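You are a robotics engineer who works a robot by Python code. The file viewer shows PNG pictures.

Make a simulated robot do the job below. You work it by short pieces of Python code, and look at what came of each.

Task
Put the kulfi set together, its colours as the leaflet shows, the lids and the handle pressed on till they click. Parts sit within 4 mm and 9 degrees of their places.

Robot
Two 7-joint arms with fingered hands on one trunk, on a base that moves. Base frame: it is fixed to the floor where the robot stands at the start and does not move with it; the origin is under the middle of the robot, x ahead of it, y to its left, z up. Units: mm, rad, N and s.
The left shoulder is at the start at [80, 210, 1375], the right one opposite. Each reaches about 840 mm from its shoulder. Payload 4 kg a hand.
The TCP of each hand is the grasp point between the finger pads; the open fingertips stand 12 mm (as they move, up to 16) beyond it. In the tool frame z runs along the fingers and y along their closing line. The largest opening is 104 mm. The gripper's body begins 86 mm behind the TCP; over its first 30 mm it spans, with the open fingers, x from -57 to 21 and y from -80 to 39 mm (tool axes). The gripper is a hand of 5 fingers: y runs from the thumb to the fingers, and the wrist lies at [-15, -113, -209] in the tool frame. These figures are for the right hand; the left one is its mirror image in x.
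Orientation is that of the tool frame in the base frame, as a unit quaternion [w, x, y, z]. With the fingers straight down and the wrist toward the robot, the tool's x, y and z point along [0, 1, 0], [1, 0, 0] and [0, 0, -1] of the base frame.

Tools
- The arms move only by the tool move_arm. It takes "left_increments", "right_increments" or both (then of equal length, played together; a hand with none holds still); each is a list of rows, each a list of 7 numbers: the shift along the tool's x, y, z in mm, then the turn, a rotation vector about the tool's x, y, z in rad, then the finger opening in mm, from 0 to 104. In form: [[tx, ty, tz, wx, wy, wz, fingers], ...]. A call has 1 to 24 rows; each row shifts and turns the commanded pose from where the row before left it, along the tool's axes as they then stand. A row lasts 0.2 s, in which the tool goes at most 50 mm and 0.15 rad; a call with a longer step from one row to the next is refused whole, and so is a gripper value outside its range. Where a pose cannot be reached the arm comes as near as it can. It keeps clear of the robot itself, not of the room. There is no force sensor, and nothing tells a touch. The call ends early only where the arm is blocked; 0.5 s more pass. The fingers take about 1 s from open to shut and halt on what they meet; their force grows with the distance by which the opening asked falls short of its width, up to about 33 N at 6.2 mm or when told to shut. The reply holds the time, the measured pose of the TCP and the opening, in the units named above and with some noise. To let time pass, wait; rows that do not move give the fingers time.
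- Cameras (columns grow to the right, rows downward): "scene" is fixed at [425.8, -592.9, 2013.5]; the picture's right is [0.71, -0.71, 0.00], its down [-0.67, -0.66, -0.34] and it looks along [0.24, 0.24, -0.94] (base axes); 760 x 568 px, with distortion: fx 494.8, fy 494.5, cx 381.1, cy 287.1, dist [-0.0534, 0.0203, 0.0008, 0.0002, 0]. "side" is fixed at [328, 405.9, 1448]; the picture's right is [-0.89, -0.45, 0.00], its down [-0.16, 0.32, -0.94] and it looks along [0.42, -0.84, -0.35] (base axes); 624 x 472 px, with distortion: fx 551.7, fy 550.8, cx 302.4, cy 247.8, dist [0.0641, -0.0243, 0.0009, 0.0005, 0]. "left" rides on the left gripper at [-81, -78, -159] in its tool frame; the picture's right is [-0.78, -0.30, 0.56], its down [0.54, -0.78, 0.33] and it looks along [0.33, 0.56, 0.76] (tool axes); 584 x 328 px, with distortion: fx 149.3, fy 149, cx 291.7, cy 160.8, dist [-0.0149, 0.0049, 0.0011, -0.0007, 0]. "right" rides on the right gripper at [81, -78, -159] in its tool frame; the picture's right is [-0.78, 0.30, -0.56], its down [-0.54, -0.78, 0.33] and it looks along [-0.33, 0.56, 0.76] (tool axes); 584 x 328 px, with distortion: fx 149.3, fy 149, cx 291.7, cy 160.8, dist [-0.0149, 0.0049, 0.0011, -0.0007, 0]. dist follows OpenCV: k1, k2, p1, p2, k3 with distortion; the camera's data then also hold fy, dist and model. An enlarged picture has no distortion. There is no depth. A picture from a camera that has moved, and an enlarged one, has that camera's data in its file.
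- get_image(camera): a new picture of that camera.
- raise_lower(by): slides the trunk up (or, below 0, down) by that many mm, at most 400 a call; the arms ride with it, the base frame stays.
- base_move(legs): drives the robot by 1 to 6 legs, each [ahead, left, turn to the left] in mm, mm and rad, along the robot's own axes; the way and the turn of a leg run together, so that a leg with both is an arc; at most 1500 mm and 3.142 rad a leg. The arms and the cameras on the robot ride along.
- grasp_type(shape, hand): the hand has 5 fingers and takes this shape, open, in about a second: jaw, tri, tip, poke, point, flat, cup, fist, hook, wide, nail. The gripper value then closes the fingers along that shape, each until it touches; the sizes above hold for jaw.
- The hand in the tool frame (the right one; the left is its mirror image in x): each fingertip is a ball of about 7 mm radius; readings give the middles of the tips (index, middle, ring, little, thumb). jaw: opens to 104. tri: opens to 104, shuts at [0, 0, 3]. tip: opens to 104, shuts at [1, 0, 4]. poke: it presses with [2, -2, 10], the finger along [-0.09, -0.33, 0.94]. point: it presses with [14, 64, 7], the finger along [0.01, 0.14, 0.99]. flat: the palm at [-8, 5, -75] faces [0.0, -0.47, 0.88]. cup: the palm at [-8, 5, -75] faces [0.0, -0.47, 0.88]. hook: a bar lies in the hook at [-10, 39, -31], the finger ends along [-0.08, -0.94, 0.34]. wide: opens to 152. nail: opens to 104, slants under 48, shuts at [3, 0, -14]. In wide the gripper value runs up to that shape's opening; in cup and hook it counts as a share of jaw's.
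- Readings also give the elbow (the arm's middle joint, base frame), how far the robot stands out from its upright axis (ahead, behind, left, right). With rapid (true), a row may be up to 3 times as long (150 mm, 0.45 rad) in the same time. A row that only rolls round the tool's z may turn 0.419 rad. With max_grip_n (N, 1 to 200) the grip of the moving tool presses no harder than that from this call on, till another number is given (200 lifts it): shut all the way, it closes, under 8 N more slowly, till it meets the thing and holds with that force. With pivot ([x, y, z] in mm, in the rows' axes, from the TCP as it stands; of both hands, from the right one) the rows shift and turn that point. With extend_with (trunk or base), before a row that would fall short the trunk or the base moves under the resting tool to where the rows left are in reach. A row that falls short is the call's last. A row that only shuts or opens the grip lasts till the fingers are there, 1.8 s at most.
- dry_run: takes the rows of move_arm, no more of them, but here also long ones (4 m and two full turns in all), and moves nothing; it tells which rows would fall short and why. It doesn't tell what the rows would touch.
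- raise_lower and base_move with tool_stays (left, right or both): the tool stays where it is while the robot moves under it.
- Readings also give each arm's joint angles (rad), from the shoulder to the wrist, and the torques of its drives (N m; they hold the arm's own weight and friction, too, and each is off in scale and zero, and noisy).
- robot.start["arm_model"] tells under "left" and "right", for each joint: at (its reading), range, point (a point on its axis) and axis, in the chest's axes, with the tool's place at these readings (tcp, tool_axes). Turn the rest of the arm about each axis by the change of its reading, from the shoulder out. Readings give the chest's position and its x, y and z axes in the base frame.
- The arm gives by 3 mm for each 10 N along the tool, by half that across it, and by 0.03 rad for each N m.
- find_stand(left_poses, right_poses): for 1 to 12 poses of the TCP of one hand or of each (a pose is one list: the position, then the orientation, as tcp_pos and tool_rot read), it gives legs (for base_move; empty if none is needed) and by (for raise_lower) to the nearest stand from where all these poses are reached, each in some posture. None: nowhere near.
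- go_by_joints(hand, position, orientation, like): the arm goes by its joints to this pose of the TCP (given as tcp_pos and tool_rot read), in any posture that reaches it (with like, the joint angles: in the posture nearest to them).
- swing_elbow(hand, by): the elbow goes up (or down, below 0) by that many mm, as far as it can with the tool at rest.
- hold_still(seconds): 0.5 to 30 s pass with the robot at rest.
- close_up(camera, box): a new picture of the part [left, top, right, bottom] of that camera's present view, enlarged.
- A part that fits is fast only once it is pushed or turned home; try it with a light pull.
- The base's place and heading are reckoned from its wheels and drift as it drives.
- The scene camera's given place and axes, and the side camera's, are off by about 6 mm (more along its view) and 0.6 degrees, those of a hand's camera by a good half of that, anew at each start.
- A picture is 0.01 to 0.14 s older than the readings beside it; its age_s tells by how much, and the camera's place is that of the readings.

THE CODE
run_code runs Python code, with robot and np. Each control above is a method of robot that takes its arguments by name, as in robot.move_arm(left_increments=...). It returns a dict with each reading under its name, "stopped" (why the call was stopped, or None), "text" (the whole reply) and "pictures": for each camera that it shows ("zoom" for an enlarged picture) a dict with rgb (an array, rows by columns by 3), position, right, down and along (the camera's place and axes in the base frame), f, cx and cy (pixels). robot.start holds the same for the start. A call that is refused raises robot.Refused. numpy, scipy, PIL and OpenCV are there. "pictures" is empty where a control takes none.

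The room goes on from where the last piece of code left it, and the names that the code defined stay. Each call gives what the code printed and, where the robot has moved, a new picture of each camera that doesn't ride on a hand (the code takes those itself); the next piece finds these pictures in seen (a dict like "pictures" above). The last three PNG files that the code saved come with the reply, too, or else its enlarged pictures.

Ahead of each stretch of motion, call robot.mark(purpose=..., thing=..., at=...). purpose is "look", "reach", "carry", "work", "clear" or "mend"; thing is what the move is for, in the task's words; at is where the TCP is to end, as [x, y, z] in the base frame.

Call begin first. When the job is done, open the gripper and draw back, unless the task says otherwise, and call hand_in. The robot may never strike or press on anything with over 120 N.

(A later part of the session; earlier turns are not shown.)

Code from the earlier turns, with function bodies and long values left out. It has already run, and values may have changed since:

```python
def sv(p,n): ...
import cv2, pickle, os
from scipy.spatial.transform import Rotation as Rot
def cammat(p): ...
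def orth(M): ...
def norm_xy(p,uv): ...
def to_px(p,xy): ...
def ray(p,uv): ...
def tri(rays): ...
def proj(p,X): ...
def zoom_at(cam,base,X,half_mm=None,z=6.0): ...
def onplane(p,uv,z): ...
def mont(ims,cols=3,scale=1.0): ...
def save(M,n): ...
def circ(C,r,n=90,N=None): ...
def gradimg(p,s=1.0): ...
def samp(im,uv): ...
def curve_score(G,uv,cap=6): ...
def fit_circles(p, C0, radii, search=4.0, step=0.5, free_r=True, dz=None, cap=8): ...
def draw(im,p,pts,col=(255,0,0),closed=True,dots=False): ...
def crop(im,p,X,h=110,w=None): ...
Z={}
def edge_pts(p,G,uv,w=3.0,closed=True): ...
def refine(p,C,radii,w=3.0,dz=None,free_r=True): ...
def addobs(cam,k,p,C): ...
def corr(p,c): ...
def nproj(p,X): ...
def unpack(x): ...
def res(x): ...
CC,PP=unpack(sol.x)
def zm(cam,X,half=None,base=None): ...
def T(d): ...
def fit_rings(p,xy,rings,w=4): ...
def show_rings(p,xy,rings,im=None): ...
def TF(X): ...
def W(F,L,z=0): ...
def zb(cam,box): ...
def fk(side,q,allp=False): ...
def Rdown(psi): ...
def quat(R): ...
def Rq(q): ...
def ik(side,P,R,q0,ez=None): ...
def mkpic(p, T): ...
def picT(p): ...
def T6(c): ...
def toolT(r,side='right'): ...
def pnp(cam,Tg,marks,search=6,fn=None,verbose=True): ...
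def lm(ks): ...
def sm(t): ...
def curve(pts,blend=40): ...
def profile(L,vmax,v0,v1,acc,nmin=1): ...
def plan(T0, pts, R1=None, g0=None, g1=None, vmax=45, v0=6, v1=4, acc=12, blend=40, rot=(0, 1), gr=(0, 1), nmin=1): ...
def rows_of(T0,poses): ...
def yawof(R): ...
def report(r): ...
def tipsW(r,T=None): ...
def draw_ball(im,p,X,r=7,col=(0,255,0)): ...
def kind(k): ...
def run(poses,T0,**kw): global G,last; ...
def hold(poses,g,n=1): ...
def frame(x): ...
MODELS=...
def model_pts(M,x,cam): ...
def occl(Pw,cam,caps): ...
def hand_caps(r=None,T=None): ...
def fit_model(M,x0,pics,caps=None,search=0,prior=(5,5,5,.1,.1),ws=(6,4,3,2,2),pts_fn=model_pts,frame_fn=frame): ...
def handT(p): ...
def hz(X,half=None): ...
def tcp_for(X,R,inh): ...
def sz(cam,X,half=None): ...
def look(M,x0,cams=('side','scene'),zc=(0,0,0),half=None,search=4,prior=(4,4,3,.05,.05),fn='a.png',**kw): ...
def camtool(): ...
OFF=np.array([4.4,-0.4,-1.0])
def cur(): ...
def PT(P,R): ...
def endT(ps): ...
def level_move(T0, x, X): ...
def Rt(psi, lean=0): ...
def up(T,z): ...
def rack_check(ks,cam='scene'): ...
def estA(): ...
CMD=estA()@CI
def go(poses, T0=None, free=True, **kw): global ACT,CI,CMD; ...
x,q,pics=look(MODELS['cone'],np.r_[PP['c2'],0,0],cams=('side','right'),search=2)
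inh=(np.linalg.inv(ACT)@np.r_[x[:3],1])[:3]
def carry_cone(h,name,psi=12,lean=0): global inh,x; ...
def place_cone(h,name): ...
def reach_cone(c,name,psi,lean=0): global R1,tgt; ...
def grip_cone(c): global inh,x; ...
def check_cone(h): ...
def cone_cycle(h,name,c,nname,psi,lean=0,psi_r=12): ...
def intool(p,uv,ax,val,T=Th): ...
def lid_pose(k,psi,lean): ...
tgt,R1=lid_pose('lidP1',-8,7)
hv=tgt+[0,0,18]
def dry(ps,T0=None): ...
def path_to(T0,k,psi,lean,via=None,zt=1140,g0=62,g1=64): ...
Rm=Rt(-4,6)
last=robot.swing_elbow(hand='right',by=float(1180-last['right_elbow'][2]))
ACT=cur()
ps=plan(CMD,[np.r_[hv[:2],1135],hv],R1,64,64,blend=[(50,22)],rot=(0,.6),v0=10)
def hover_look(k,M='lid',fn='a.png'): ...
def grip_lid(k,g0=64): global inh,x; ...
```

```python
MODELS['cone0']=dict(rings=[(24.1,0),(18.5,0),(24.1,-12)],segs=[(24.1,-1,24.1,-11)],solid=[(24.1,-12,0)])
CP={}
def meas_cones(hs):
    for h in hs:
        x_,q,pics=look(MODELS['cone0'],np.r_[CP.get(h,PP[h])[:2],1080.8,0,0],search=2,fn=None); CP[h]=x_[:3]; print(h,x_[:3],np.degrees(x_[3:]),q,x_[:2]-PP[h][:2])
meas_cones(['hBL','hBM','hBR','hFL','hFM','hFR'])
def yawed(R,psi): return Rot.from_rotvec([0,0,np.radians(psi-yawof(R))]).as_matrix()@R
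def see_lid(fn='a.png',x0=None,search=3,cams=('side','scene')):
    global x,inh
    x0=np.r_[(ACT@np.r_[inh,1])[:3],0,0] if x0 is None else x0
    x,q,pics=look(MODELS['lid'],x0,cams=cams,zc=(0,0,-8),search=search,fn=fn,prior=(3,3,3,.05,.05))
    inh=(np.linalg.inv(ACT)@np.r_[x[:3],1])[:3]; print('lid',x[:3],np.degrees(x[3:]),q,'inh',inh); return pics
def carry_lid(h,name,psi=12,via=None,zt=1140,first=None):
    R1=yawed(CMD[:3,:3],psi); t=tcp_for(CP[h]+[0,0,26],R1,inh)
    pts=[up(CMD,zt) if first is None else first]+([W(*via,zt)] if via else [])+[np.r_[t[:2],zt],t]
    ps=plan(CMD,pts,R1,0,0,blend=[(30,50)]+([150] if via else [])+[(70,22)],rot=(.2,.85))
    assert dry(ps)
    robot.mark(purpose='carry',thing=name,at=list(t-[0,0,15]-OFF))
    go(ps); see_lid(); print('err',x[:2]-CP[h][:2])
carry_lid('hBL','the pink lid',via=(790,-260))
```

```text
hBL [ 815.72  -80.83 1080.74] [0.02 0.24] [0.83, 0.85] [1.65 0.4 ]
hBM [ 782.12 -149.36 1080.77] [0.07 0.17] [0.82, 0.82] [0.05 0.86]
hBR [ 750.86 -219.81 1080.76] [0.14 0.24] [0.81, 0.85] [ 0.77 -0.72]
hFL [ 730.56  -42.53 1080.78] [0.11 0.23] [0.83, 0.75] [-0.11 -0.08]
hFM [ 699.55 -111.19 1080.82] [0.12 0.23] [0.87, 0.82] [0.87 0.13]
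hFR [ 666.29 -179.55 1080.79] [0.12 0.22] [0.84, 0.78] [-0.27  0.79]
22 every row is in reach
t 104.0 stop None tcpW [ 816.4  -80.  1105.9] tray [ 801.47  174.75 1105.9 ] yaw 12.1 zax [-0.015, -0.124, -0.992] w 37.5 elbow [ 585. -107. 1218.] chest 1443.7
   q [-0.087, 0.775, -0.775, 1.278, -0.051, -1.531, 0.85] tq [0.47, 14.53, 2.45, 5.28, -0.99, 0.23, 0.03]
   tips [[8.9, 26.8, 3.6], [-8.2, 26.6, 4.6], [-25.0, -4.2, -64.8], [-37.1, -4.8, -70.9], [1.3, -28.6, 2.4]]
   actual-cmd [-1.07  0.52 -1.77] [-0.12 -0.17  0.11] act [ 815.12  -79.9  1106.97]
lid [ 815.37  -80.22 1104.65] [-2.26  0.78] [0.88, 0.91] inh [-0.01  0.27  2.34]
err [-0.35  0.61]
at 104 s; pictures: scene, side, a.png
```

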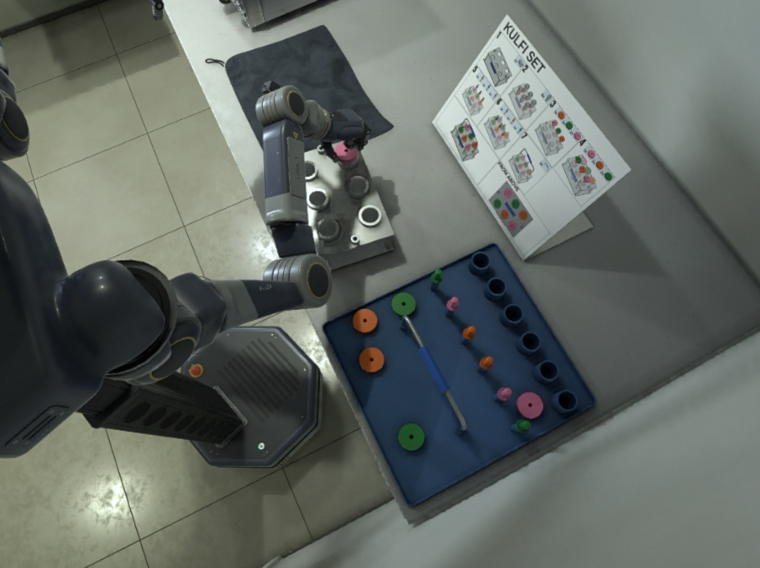

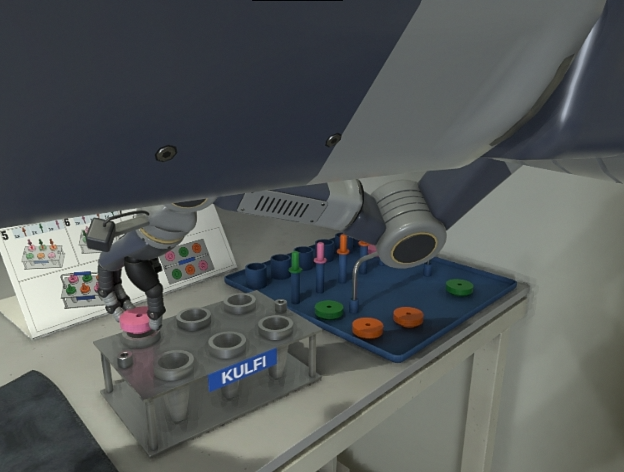

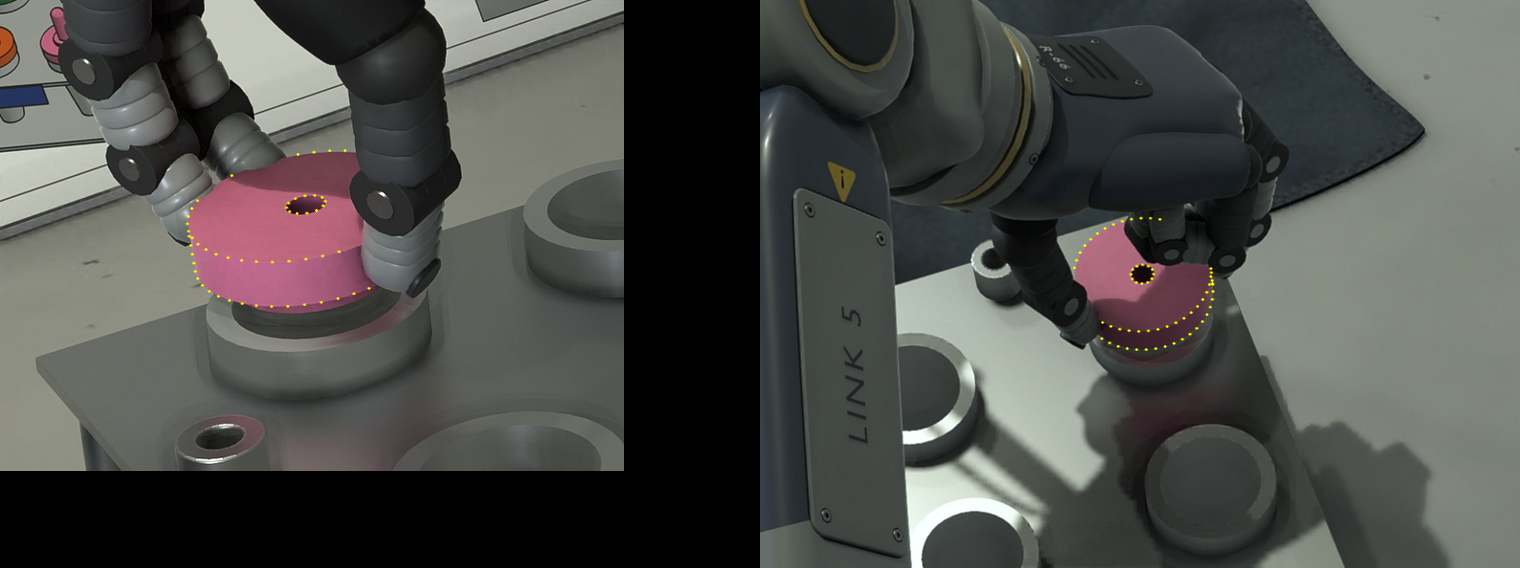

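```python
def jac(q):
    J=np.zeros((6,7)); P,R=fk('right',q)
    for i in range(7):
        d=np.zeros(7); d[i]=1e-4; P2,R2=fk('right',q+d); J[:3,i]=(P2-P)/1e-4/1000; J[3:,i]=Rot.from_matrix(R2@R.T).as_rotvec()/1e-4
    return J
def force(r,r0):   # force on the hand, from the change of the torques
    J=jac(np.array(r['right_joint angles']))[:3]; dt=np.array(r['right_joint torques'])-np.array(r0['right_joint torques']); w=np.array([1,1,1,1,2,2,2.])
    return -np.linalg.lstsq(J.T*w[:,None],dt*w,rcond=None)[0]
r0=last; BIAS=np.radians([0.1,0.2])
xx=x.copy(); xx[3:]-=BIAS
T1=level_move(CMD,np.r_[xx[:3]+(CMD[:3,3]-CMD[:3,3]),xx[3:]],CP['hBL']+[0,0,11-0.5])
ps=plan(CMD,[T1[:3,3]+[0,0,8],T1[:3,3]],T1[:3,:3],0,0,vmax=5,v0=3,v1=2,acc=3,rot=(0,.5),blend=2)
robot.mark(purpose='work',thing='the pink lid',at=list(T1[:3,3]-OFF))
go(ps,free=False); print('F',force(last,r0)); see_lid(); print('err',x[:3]-CP['hBL']-[0,0,11])
```

```text
t 105.1 stop None tcpW [ 816.5  -82.  1096.6] tray [ 802.18  172.88 1096.6 ] yaw 12.0 zax [0.004, -0.082, -0.997] w 37.5 elbow [ 577. -114. 1210.] chest 1442.9
   q [-0.065, 0.738, -0.77, 1.292, -0.054, -1.473, 0.859] tq [0.59, 10.8, 1.96, 3.17, -0.49, -0.01, 0.04]
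   tips [[8.9, 26.8, 3.6], [-9.6, 26.2, 3.2], [-25.0, -4.2, -64.8], [-37.1, -4.8, -70.9], [1.3, -28.6, 2.4]]
   actual-cmd [ 1.37 -1.66  3.19] [ 0.02 -0.49  0.19] act [ 817.39  -82.56 1097.71]
F [-1.28 -0.32  7.63]
lid [ 816.    -80.94 1097.01] [-2.6  -1.11] [0.95, 0.78] inh [ 1.53 -1.55  0.56]
err [ 0.28 -0.1   5.27]
at 105 s; pictures: scene, side, a.png
```

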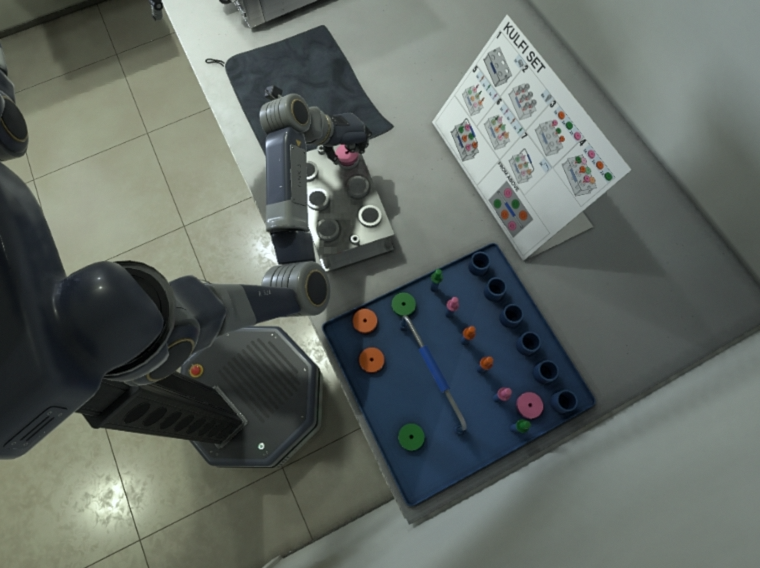

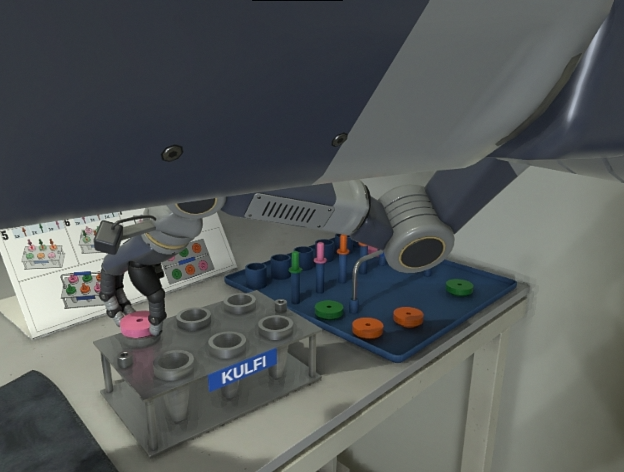

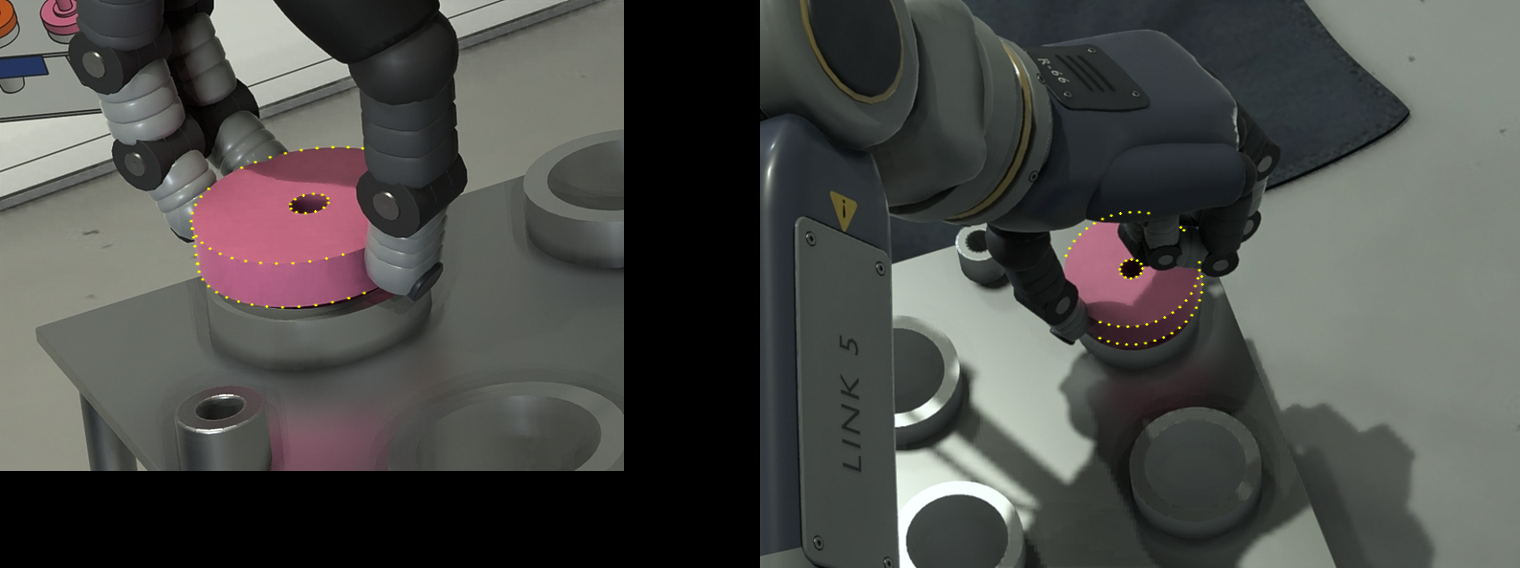

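```python
def push(dz,n=3,dxy=(0,0)):
    d=np.r_[dxy,-dz]; go([(CMD[:3,3]+d*(i+1)/n,CMD[:3,:3],0) for i in range(n)],free=False); print('F',force(last,r0))
push(6); see_lid(x0=x,search=4); print('err',x[:3]-CP['hBL']-[0,0,11])
```

```text
t 106.0 stop None tcpW [ 817.   -79.9 1096.6] tray [ 802.01  175.03 1096.6 ] yaw 12.2 zax [0.013, -0.08, -0.997] w 37.6 elbow [ 577. -114. 1210.] chest 1444.2
   q [-0.066, 0.737, -0.77, 1.283, -0.061, -1.459, 0.862] tq [0.92, 7.99, 1.57, 1.59, -0.11, -0.21, 0.02]
   tips [[9.0, 25.9, 2.2], [-8.6, 25.0, 2.7], [-25.0, -4.2, -64.8], [-37.1, -4.8, -70.9], [1.2, -29.5, 2.2]]
   actual-cmd [1.25 1.4  8.51] [ 0.07 -0.97  0.14] act [ 817.26  -79.49 1097.03]
F [-2.28 -0.33 13.32]
lid [ 815.62  -79.97 1096.22] [-6.52 -2.41] [0.92, 0.78] inh [-0.58 -1.6   0.82]
err [-0.1   0.86  4.48]
at 106 s; pictures: scene, side, a.png
```

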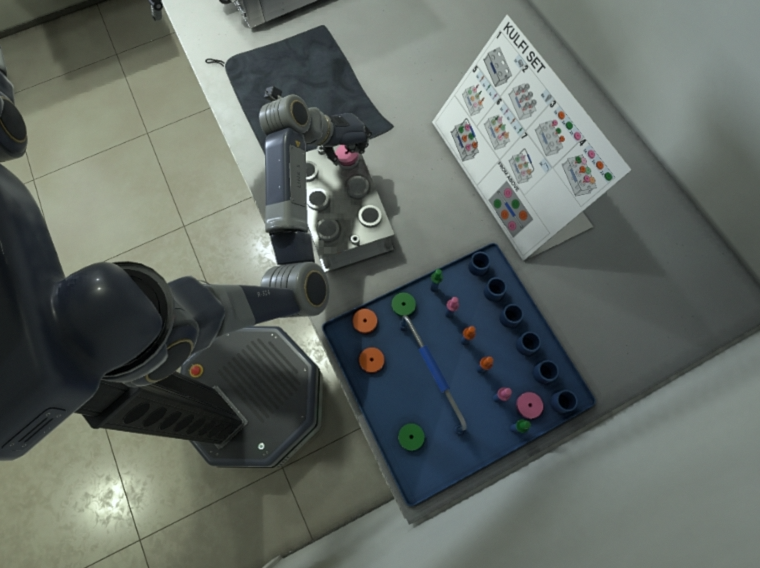

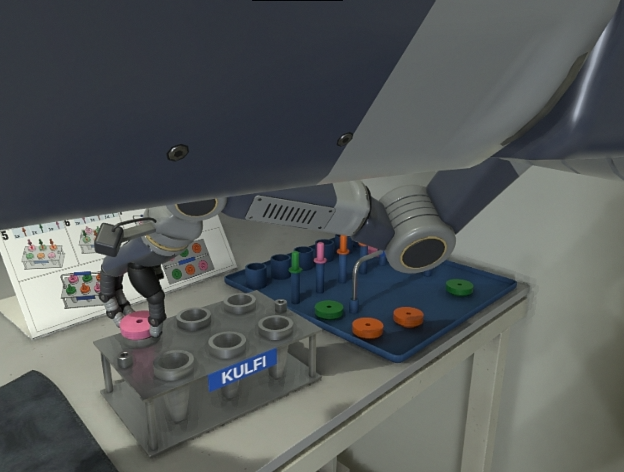

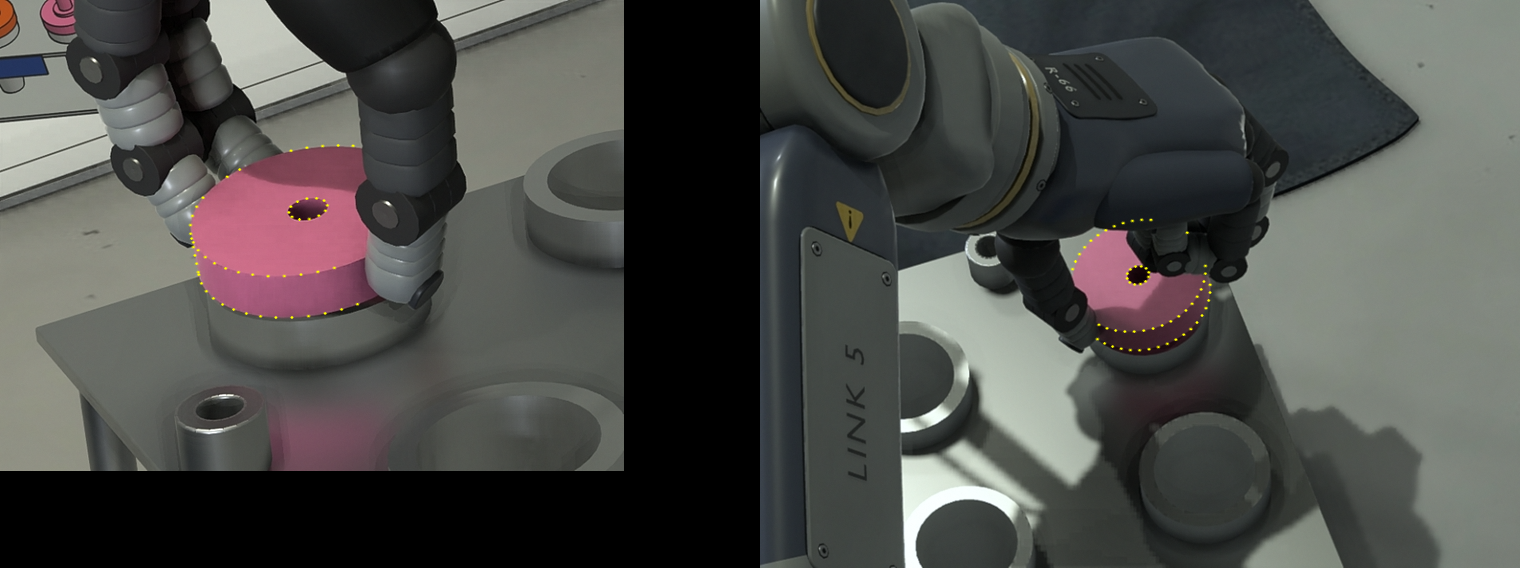

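```python
robot.mark(purpose='mend',thing='the pink lid',at=list(CMD[:3,3]+[0,0,11]-OFF))
Rc=Rot.from_rotvec(np.radians([2.5,1.0,0])).as_matrix()
P_=CMD[:3,3]; go([(P_+[0,0,5],CMD[:3,:3],0),(P_+[0,0,10],CMD[:3,:3],0),(P_+[-.3,.6,11.5],Rc@CMD[:3,:3],0)],free=False); print('F',force(last,r0))
pics=see_lid(x0=x,search=3); n=frame(x)[1][:,2]; print('plug bottom',x[:3]-17*n-CP['hBL'])
M_=dict(rings=[(24.1,-12)],segs=[(24.1,-2,24.1,-11)],solid=[(24.1,-12,0)])
xc,q,ims=fit_model(M_,np.r_[CP['hBL'],0,0],pics,hand_caps(),prior=(1,1,.05,.001,.001),ws=(4,3,2,2)); print(xc[:3]-CP['hBL'],q); save(mont(ims,2),'b.png')
```

```text
t 107.2 stop None tcpW [ 816.1  -81.3 1099.9] tray [ 801.58  173.42 1099.9 ] yaw 12.2 zax [-0.018, -0.04, -0.999] w 36.7 elbow [ 580. -121. 1210.] chest 1444.7
   q [-0.04, 0.742, -0.768, 1.307, -0.003, -1.471, 0.853] tq [0.09, 15.07, 2.86, 4.98, -0.8, 0.34, 0.05]
   tips [[9.5, 27.3, 4.7], [-7.7, 26.5, 4.1], [-25.0, -4.2, -64.8], [-37.1, -4.8, -70.9], [-0.5, -29.3, 3.6]]
   actual-cmd [ 1.5  -0.89  1.11] [-0.1  -0.26  0.13] act [ 817.21  -81.19 1101.12]
F [-0.55 -0.66 -0.03]
lid [ 816.01  -82.69 1098.92] [-3.47 -3.92] [0.5, 0.44] inh [-1.53 -1.02  2.29]
plug bottom [ 1.45 -2.89  1.25]
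[-0.8   0.87 -0.24] [0.59, 0.66]
at 107 s; pictures: scene, side, a.png, b.png
```

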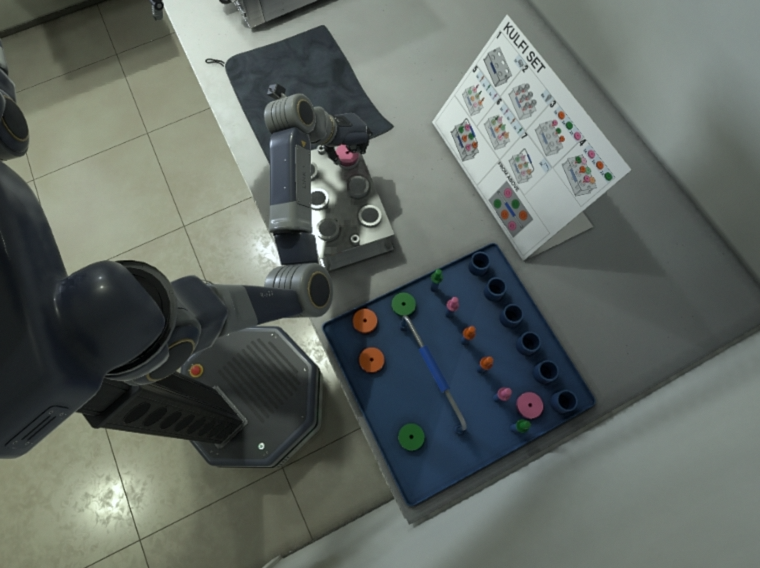

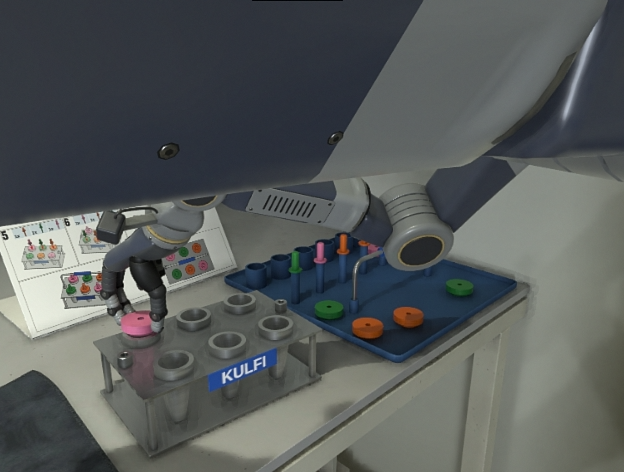

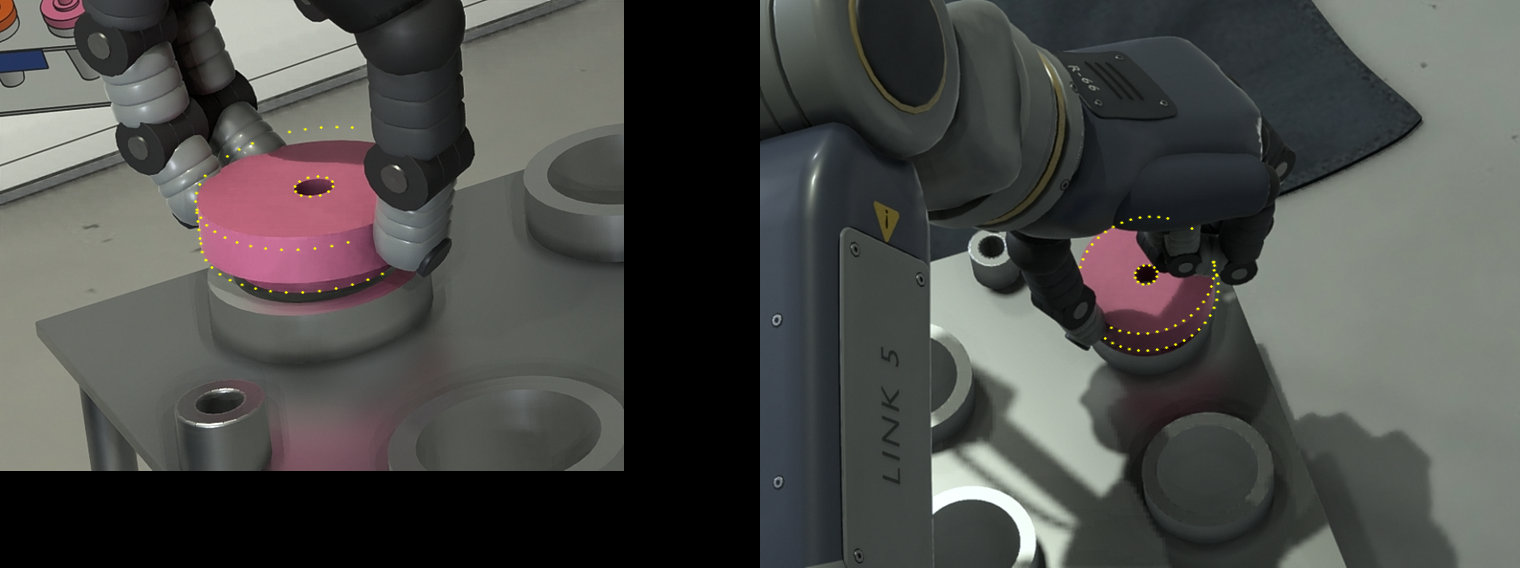

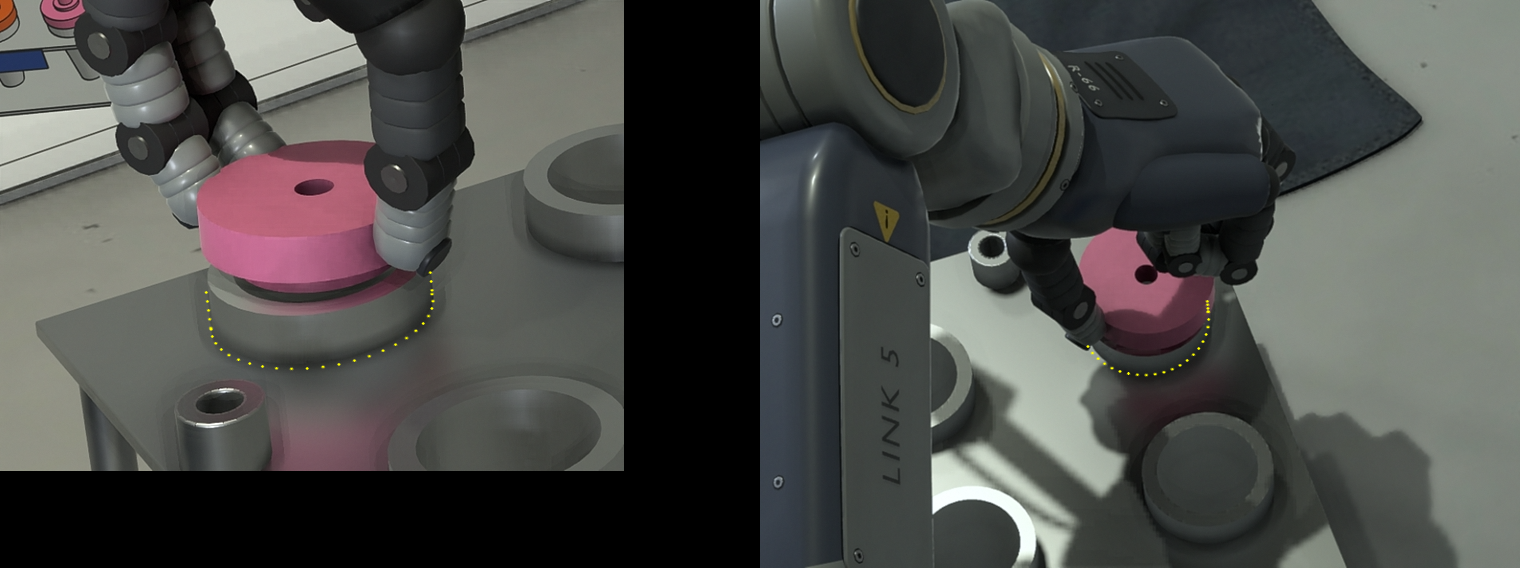

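```python
def fit_multi(M,x0,pics,tilts=(-3,0,3),search=2,prior=(3,3,3,.07,.07),caps=None):
    best=None; caps=hand_caps() if caps is None else caps
    for a_ in tilts:
        for b_ in tilts:
            xi=np.r_[x0[:3],x0[3]+np.radians(a_),x0[4]+np.radians(b_)]
            r_=fit_model(M,xi,pics,caps,search=search if a_==b_==0 else 0,prior=prior,ws=(8,6,4,3,2,2))
            if best is None or sum(r_[1])>sum(best[1]): best=r_
    return best
x,q,ims=fit_multi(MODELS['lid'],np.r_[x[:3],0,0],pics); print(x[:3],np.degrees(x[3:]),q)
lidcaps=lambda x:[(x[:3]-frame(x)[1][:,2]*h+frame(x)[1]@np.array([rr*np.cos(a),rr*np.sin(a),0]),x[:3]-frame(x)[1][:,2]*h+frame(x)[1]@np.array([rr*np.cos(a+.5),rr*np.sin(a+.5),0]),6.0) for a in np.arange(0,6.28,.5) for rr,h in ((19.5,5.5),(9,5.5),(13,12.5))]
xc,q,ims2=fit_model(MODELS['cone0'],np.r_[CP['hBL'],BIAS],pics,hand_caps()+lidcaps(x),prior=(1,1,.02,.0005,.0005),ws=(4,3,2,2)); print('cone',xc[:3]-CP['hBL'],q)
p=pics[0]; big=cv2.resize(crop(p['rgb'],p,x[:3]-[0,0,12],90,140),None,fx=4,fy=4,interpolation=cv2.INTER_CUBIC)
big=(255*(big/255.)**.6).astype(np.uint8); save(big,'b.png'); save(mont([ims[0],ims[1],ims2[0],ims2[1]],2),'a.png')
```

```text
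[ 815.73  -82.54 1098.96] [2.39 0.79] [0.95, 0.66]
cone [ 0.1  -0.55 -0.  ] [0.65, 0.36]
at 107 s; pictures: b.png, a.png
```

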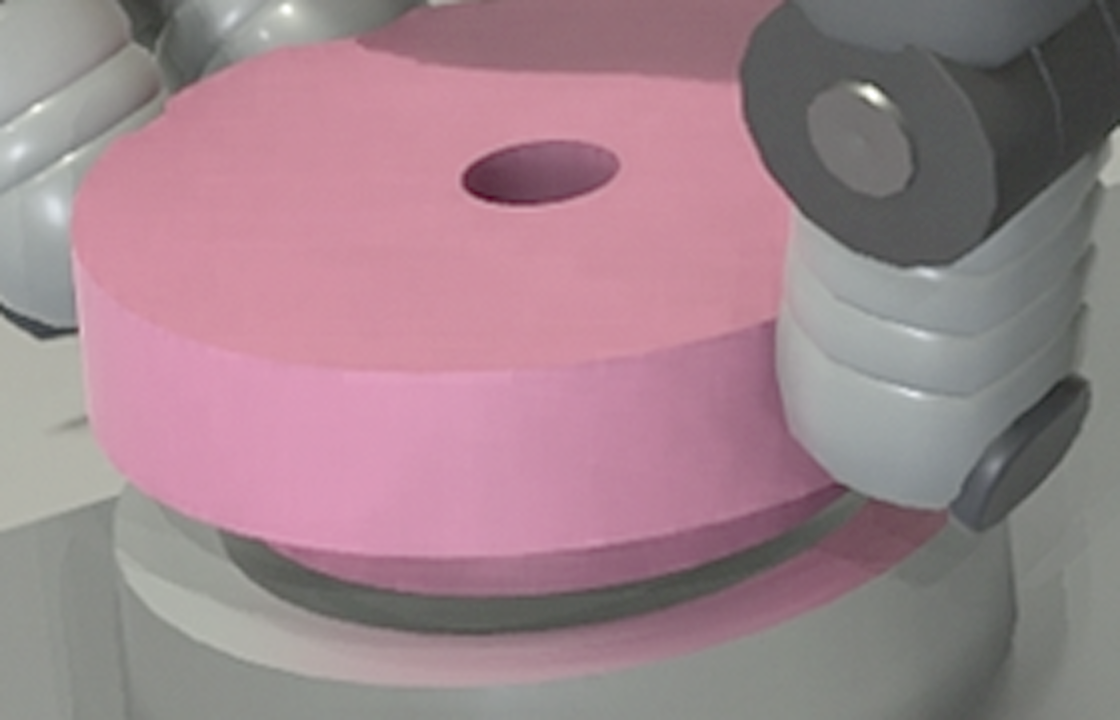

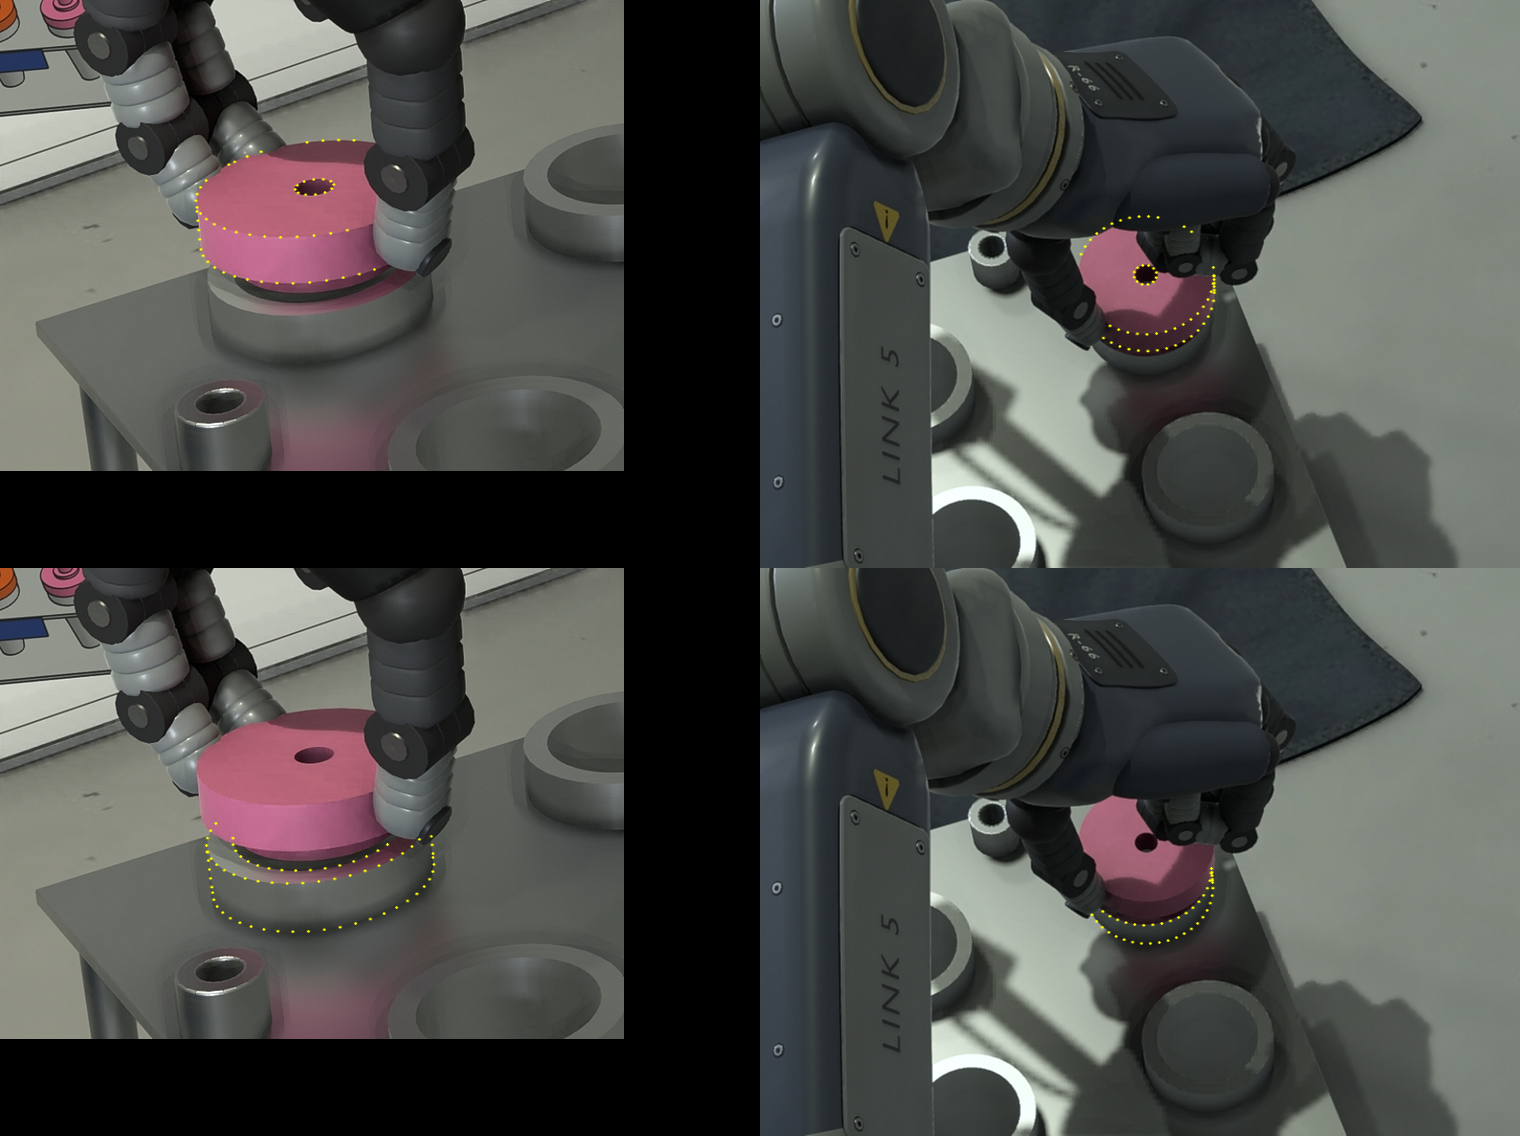

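```python
def plug_scan(p,xl):
    G=gradimg(p,1.0); C,R=frame(xl); c=R.T@(p['position']-C); a0=np.arctan2(c[1],c[0]); a=a0+np.linspace(-.75,.75,40); out=[]
    for r_ in np.arange(14,19.6,.5):
        best=(0,0)
        for h in np.arange(15.5,20,.05):
            P=np.c_[r_*np.cos(a),r_*np.sin(a),np.full(40,-h)]@R.T+C; uv=proj(p,P); t=np.gradient(uv,axis=0); n=np.c_[t[:,1],-t[:,0]]; n/=np.linalg.norm(n,axis=1)[:,None]
            m=np.linalg.norm(samp(G[0],uv)*n[:,:1]+samp(G[1],uv)*n[:,1:],axis=1).mean(); best=max(best,(m,h))
        out.append((r_,round(best[1],2),round(float(best[0]),2)))
    return np.array(out).T
print(plug_scan(pics[0],x))
pg=Z['side','lidG2']; pg=corr(pg,CC['side']); print(plug_scan(pg,np.r_[PP['lidG2'],0,0]))
pp=corr(Z['side','lidP1'],CC['side']); print(plug_scan(pp,np.r_[PP['lidP1'],0,0]))
big=cv2.resize(crop(pp['rgb'],pp,PP['lidP1']-[0,0,10],60,100),None,fx=5,fy=5,interpolation=cv2.INTER_CUBIC); save((255*(big/255.)**.5).astype(np.uint8),'a.png')
```

```text
[[14.   14.5  15.   15.5  16.   16.5  17.   17.5  18.   18.5  19.   19.5 ]
 [19.1  18.85 18.55 18.3  18.05 17.8  17.5  17.25 16.95 16.7  16.45 16.15]
 [20.1  20.5  20.77 21.13 21.34 21.69 21.6  21.66 21.32 21.04 20.56 19.61]]
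[[14.   14.5  15.   15.5  16.   16.5  17.   17.5  18.   18.5  19.   19.5 ]
 [16.25 16.   15.8  15.6  15.5  17.65 17.4  17.15 16.9  16.7  16.4  16.2 ]
 [15.34 15.52 15.75 15.93 15.   11.76 11.68 11.58 11.45 11.26 11.05 10.82]]
[[14.   14.5  15.   15.5  16.   16.5  17.   17.5  18.   18.5  19.   19.5 ]
 [18.8  18.55 18.35 18.1  17.85 17.65 17.4  17.15 16.95 16.7  16.45 16.25]
 [24.71 24.74 24.83 24.85 24.91 24.92 24.77 24.68 24.54 24.19 23.84 23.37]]
at 107 s; pictures: a.png
```

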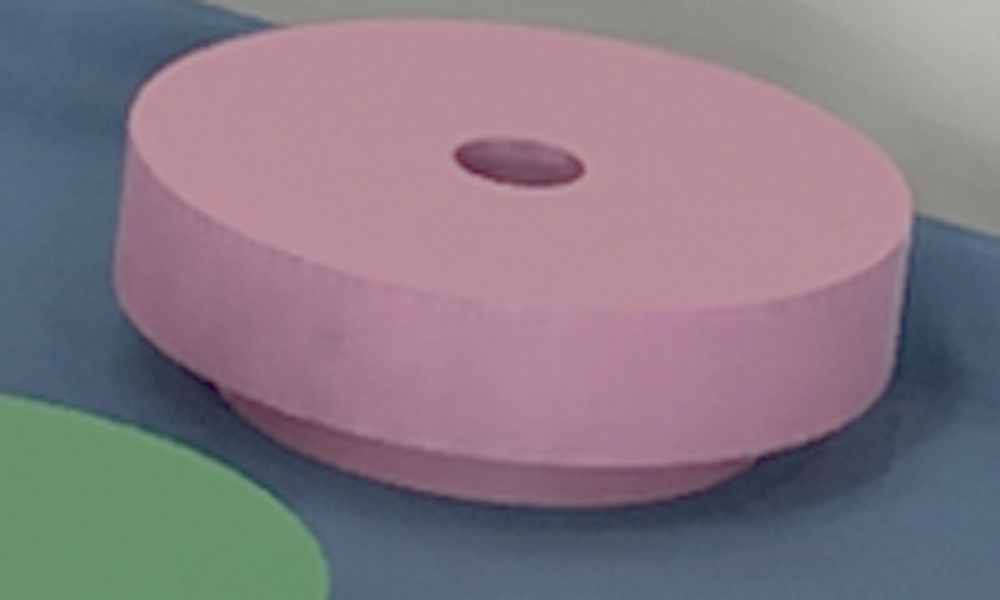

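```python
def see_lid(fn='a.png',x0=None,search=3,cams=('side','scene'),multi=False):
    global x,inh
    x0=np.r_[(ACT@np.r_[inh,1])[:3],0,0] if x0 is None else x0
    x,q,pics=look(MODELS['lid'],x0,cams=cams,zc=(0,0,-8),search=search,fn=fn,prior=(3,3,3,.05,.05))
    if q[0]<.85 or multi:
        x,q,ims=fit_multi(MODELS['lid'],np.r_[x[:3],0,0],pics,tilts=(-4,0,4))
        if fn: save(mont(ims,2),fn)
    inh=(np.linalg.inv(ACT)@np.r_[x[:3],1])[:3]; print('lid',x[:3],np.degrees(x[3:]),q,'inh',inh); return pics
def plug(x): return x[:3]-17.2*frame(np.r_[x[:3],x[3:]-BIAS])[1][:,2]
CP['hBL']=xc[:3].copy(); inh=np.array([0,0,2.3]); print(plug(x)-CP['hBL'])
robot.mark(purpose='work',thing='the pink lid',at=list(CMD[:3,3]-[0,0,8]-OFF))
push(3,2,dxy=(.2,.4)); see_lid(); print('plug',plug(x)-CP['hBL'])
```

```text
[-0.28 -0.47  1.03]
t 107.9 stop None tcpW [ 816.2  -81.2 1098.5] tray [ 801.65  173.55 1098.5 ] yaw 12.2 zax [-0.018, -0.04, -0.999] w 36.6 elbow [ 580. -121. 1210.] chest 1444.8
   q [-0.042, 0.742, -0.768, 1.3, -0.007, -1.466, 0.855] tq [0.04, 13.77, 2.65, 4.36, -0.6, 0.32, 0.12]
   tips [[9.5, 27.3, 4.7], [-7.4, 26.4, 3.0], [-25.0, -4.2, -64.8], [-37.1, -4.8, -70.9], [-0.1, -30.0, 3.7]]
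   actual-cmd [ 1.87 -2.78  2.62] [-0.21 -0.37  0.23] act [ 817.78  -82.67 1099.64]
F [-1.09 -1.1   2.64]
lid [ 816.23  -81.37 1097.83] [-0.34  0.31] [0.92, 0.72] inh [ 1.22 -1.64  1.77]
plug [ 0.38 -0.12 -0.11]
at 108 s; pictures: scene, side, a.png
```

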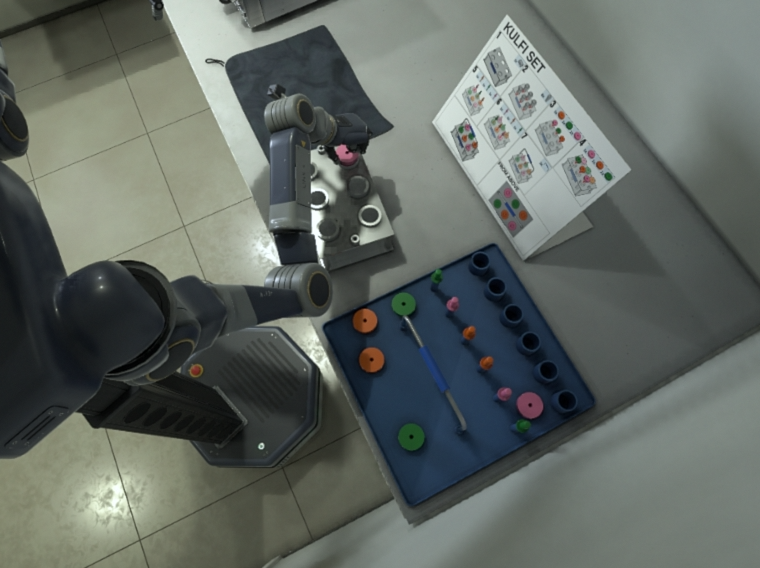

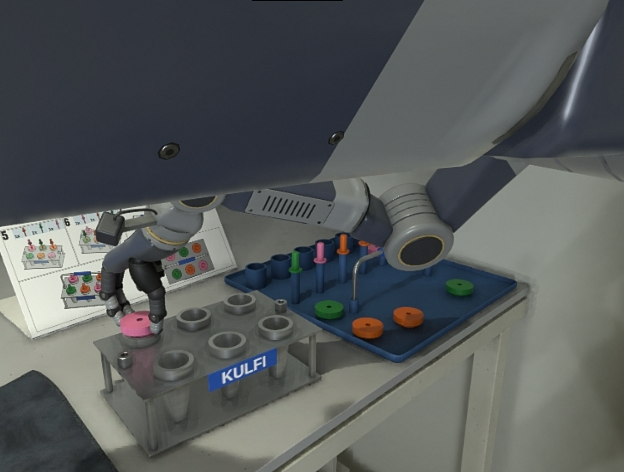

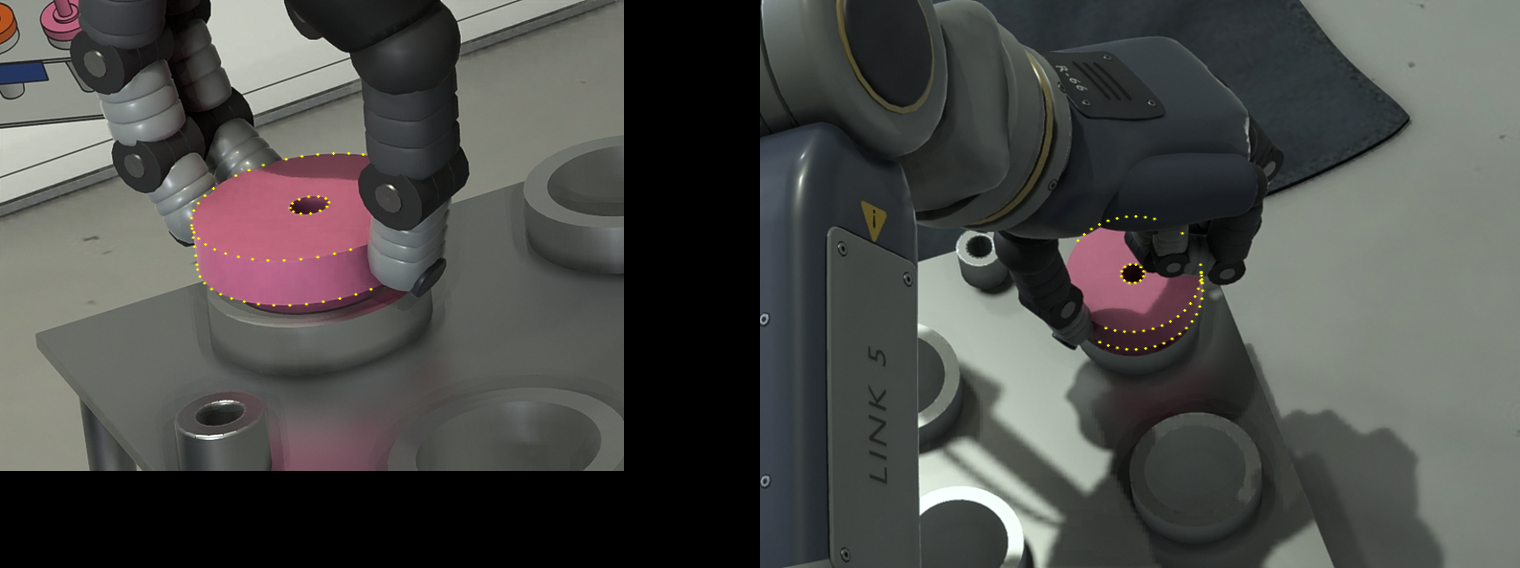

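```python
def gap_view(h,fn='a.png'):
    X=CP[h]; pics=[sz('side',X),sz('scene',X),hz(X)[0]]; ims=[]
    for p,s_ in zip(pics,(1,.8,1)):
        c=crop(p['rgb'],p,X+[0,0,2],int(100*s_),int(130*s_)); c=cv2.resize(c,(780,600),interpolation=cv2.INTER_CUBIC); ims.append((255*(c/255.)**.6).astype(np.uint8))
    save(mont(ims,2),fn); return pics
pics=gap_view('hBL')
xc,q,ims2=fit_model(MODELS['cone0'],np.r_[CP['hBL'],BIAS],pics[:2],hand_caps()+lidcaps(x),prior=(1,1,.02,.0005,.0005),ws=(3,2,2)); print('cone',xc[:3],q)
xr,q,_=fit_model(MODELS['lid'],x,pics[2:],hand_caps(),search=2); print('hand cam lid',xr[:3]-x[:3],np.degrees(xr[3:]),q)
xc2,q,_=fit_model(MODELS['cone0'],np.r_[CP['hBL']+xr[:3]-x[:3],BIAS],pics[2:],hand_caps()+lidcaps(xr),prior=(1,1,.001,.0005,.0005),ws=(3,2,2)); print('hand cam cone',xc2[:3]-(xr[:3]-x[:3]),q)
```

```text
cone [ 815.77  -81.05 1080.88] [0.59, 0.5]
hand cam lid [ 1.04 -2.09 -1.09] [-0.05 -0.22] [0.91]
hand cam cone [ 816.13  -81.92 1080.74] [0.51]
at 108 s; pictures: a.png
```

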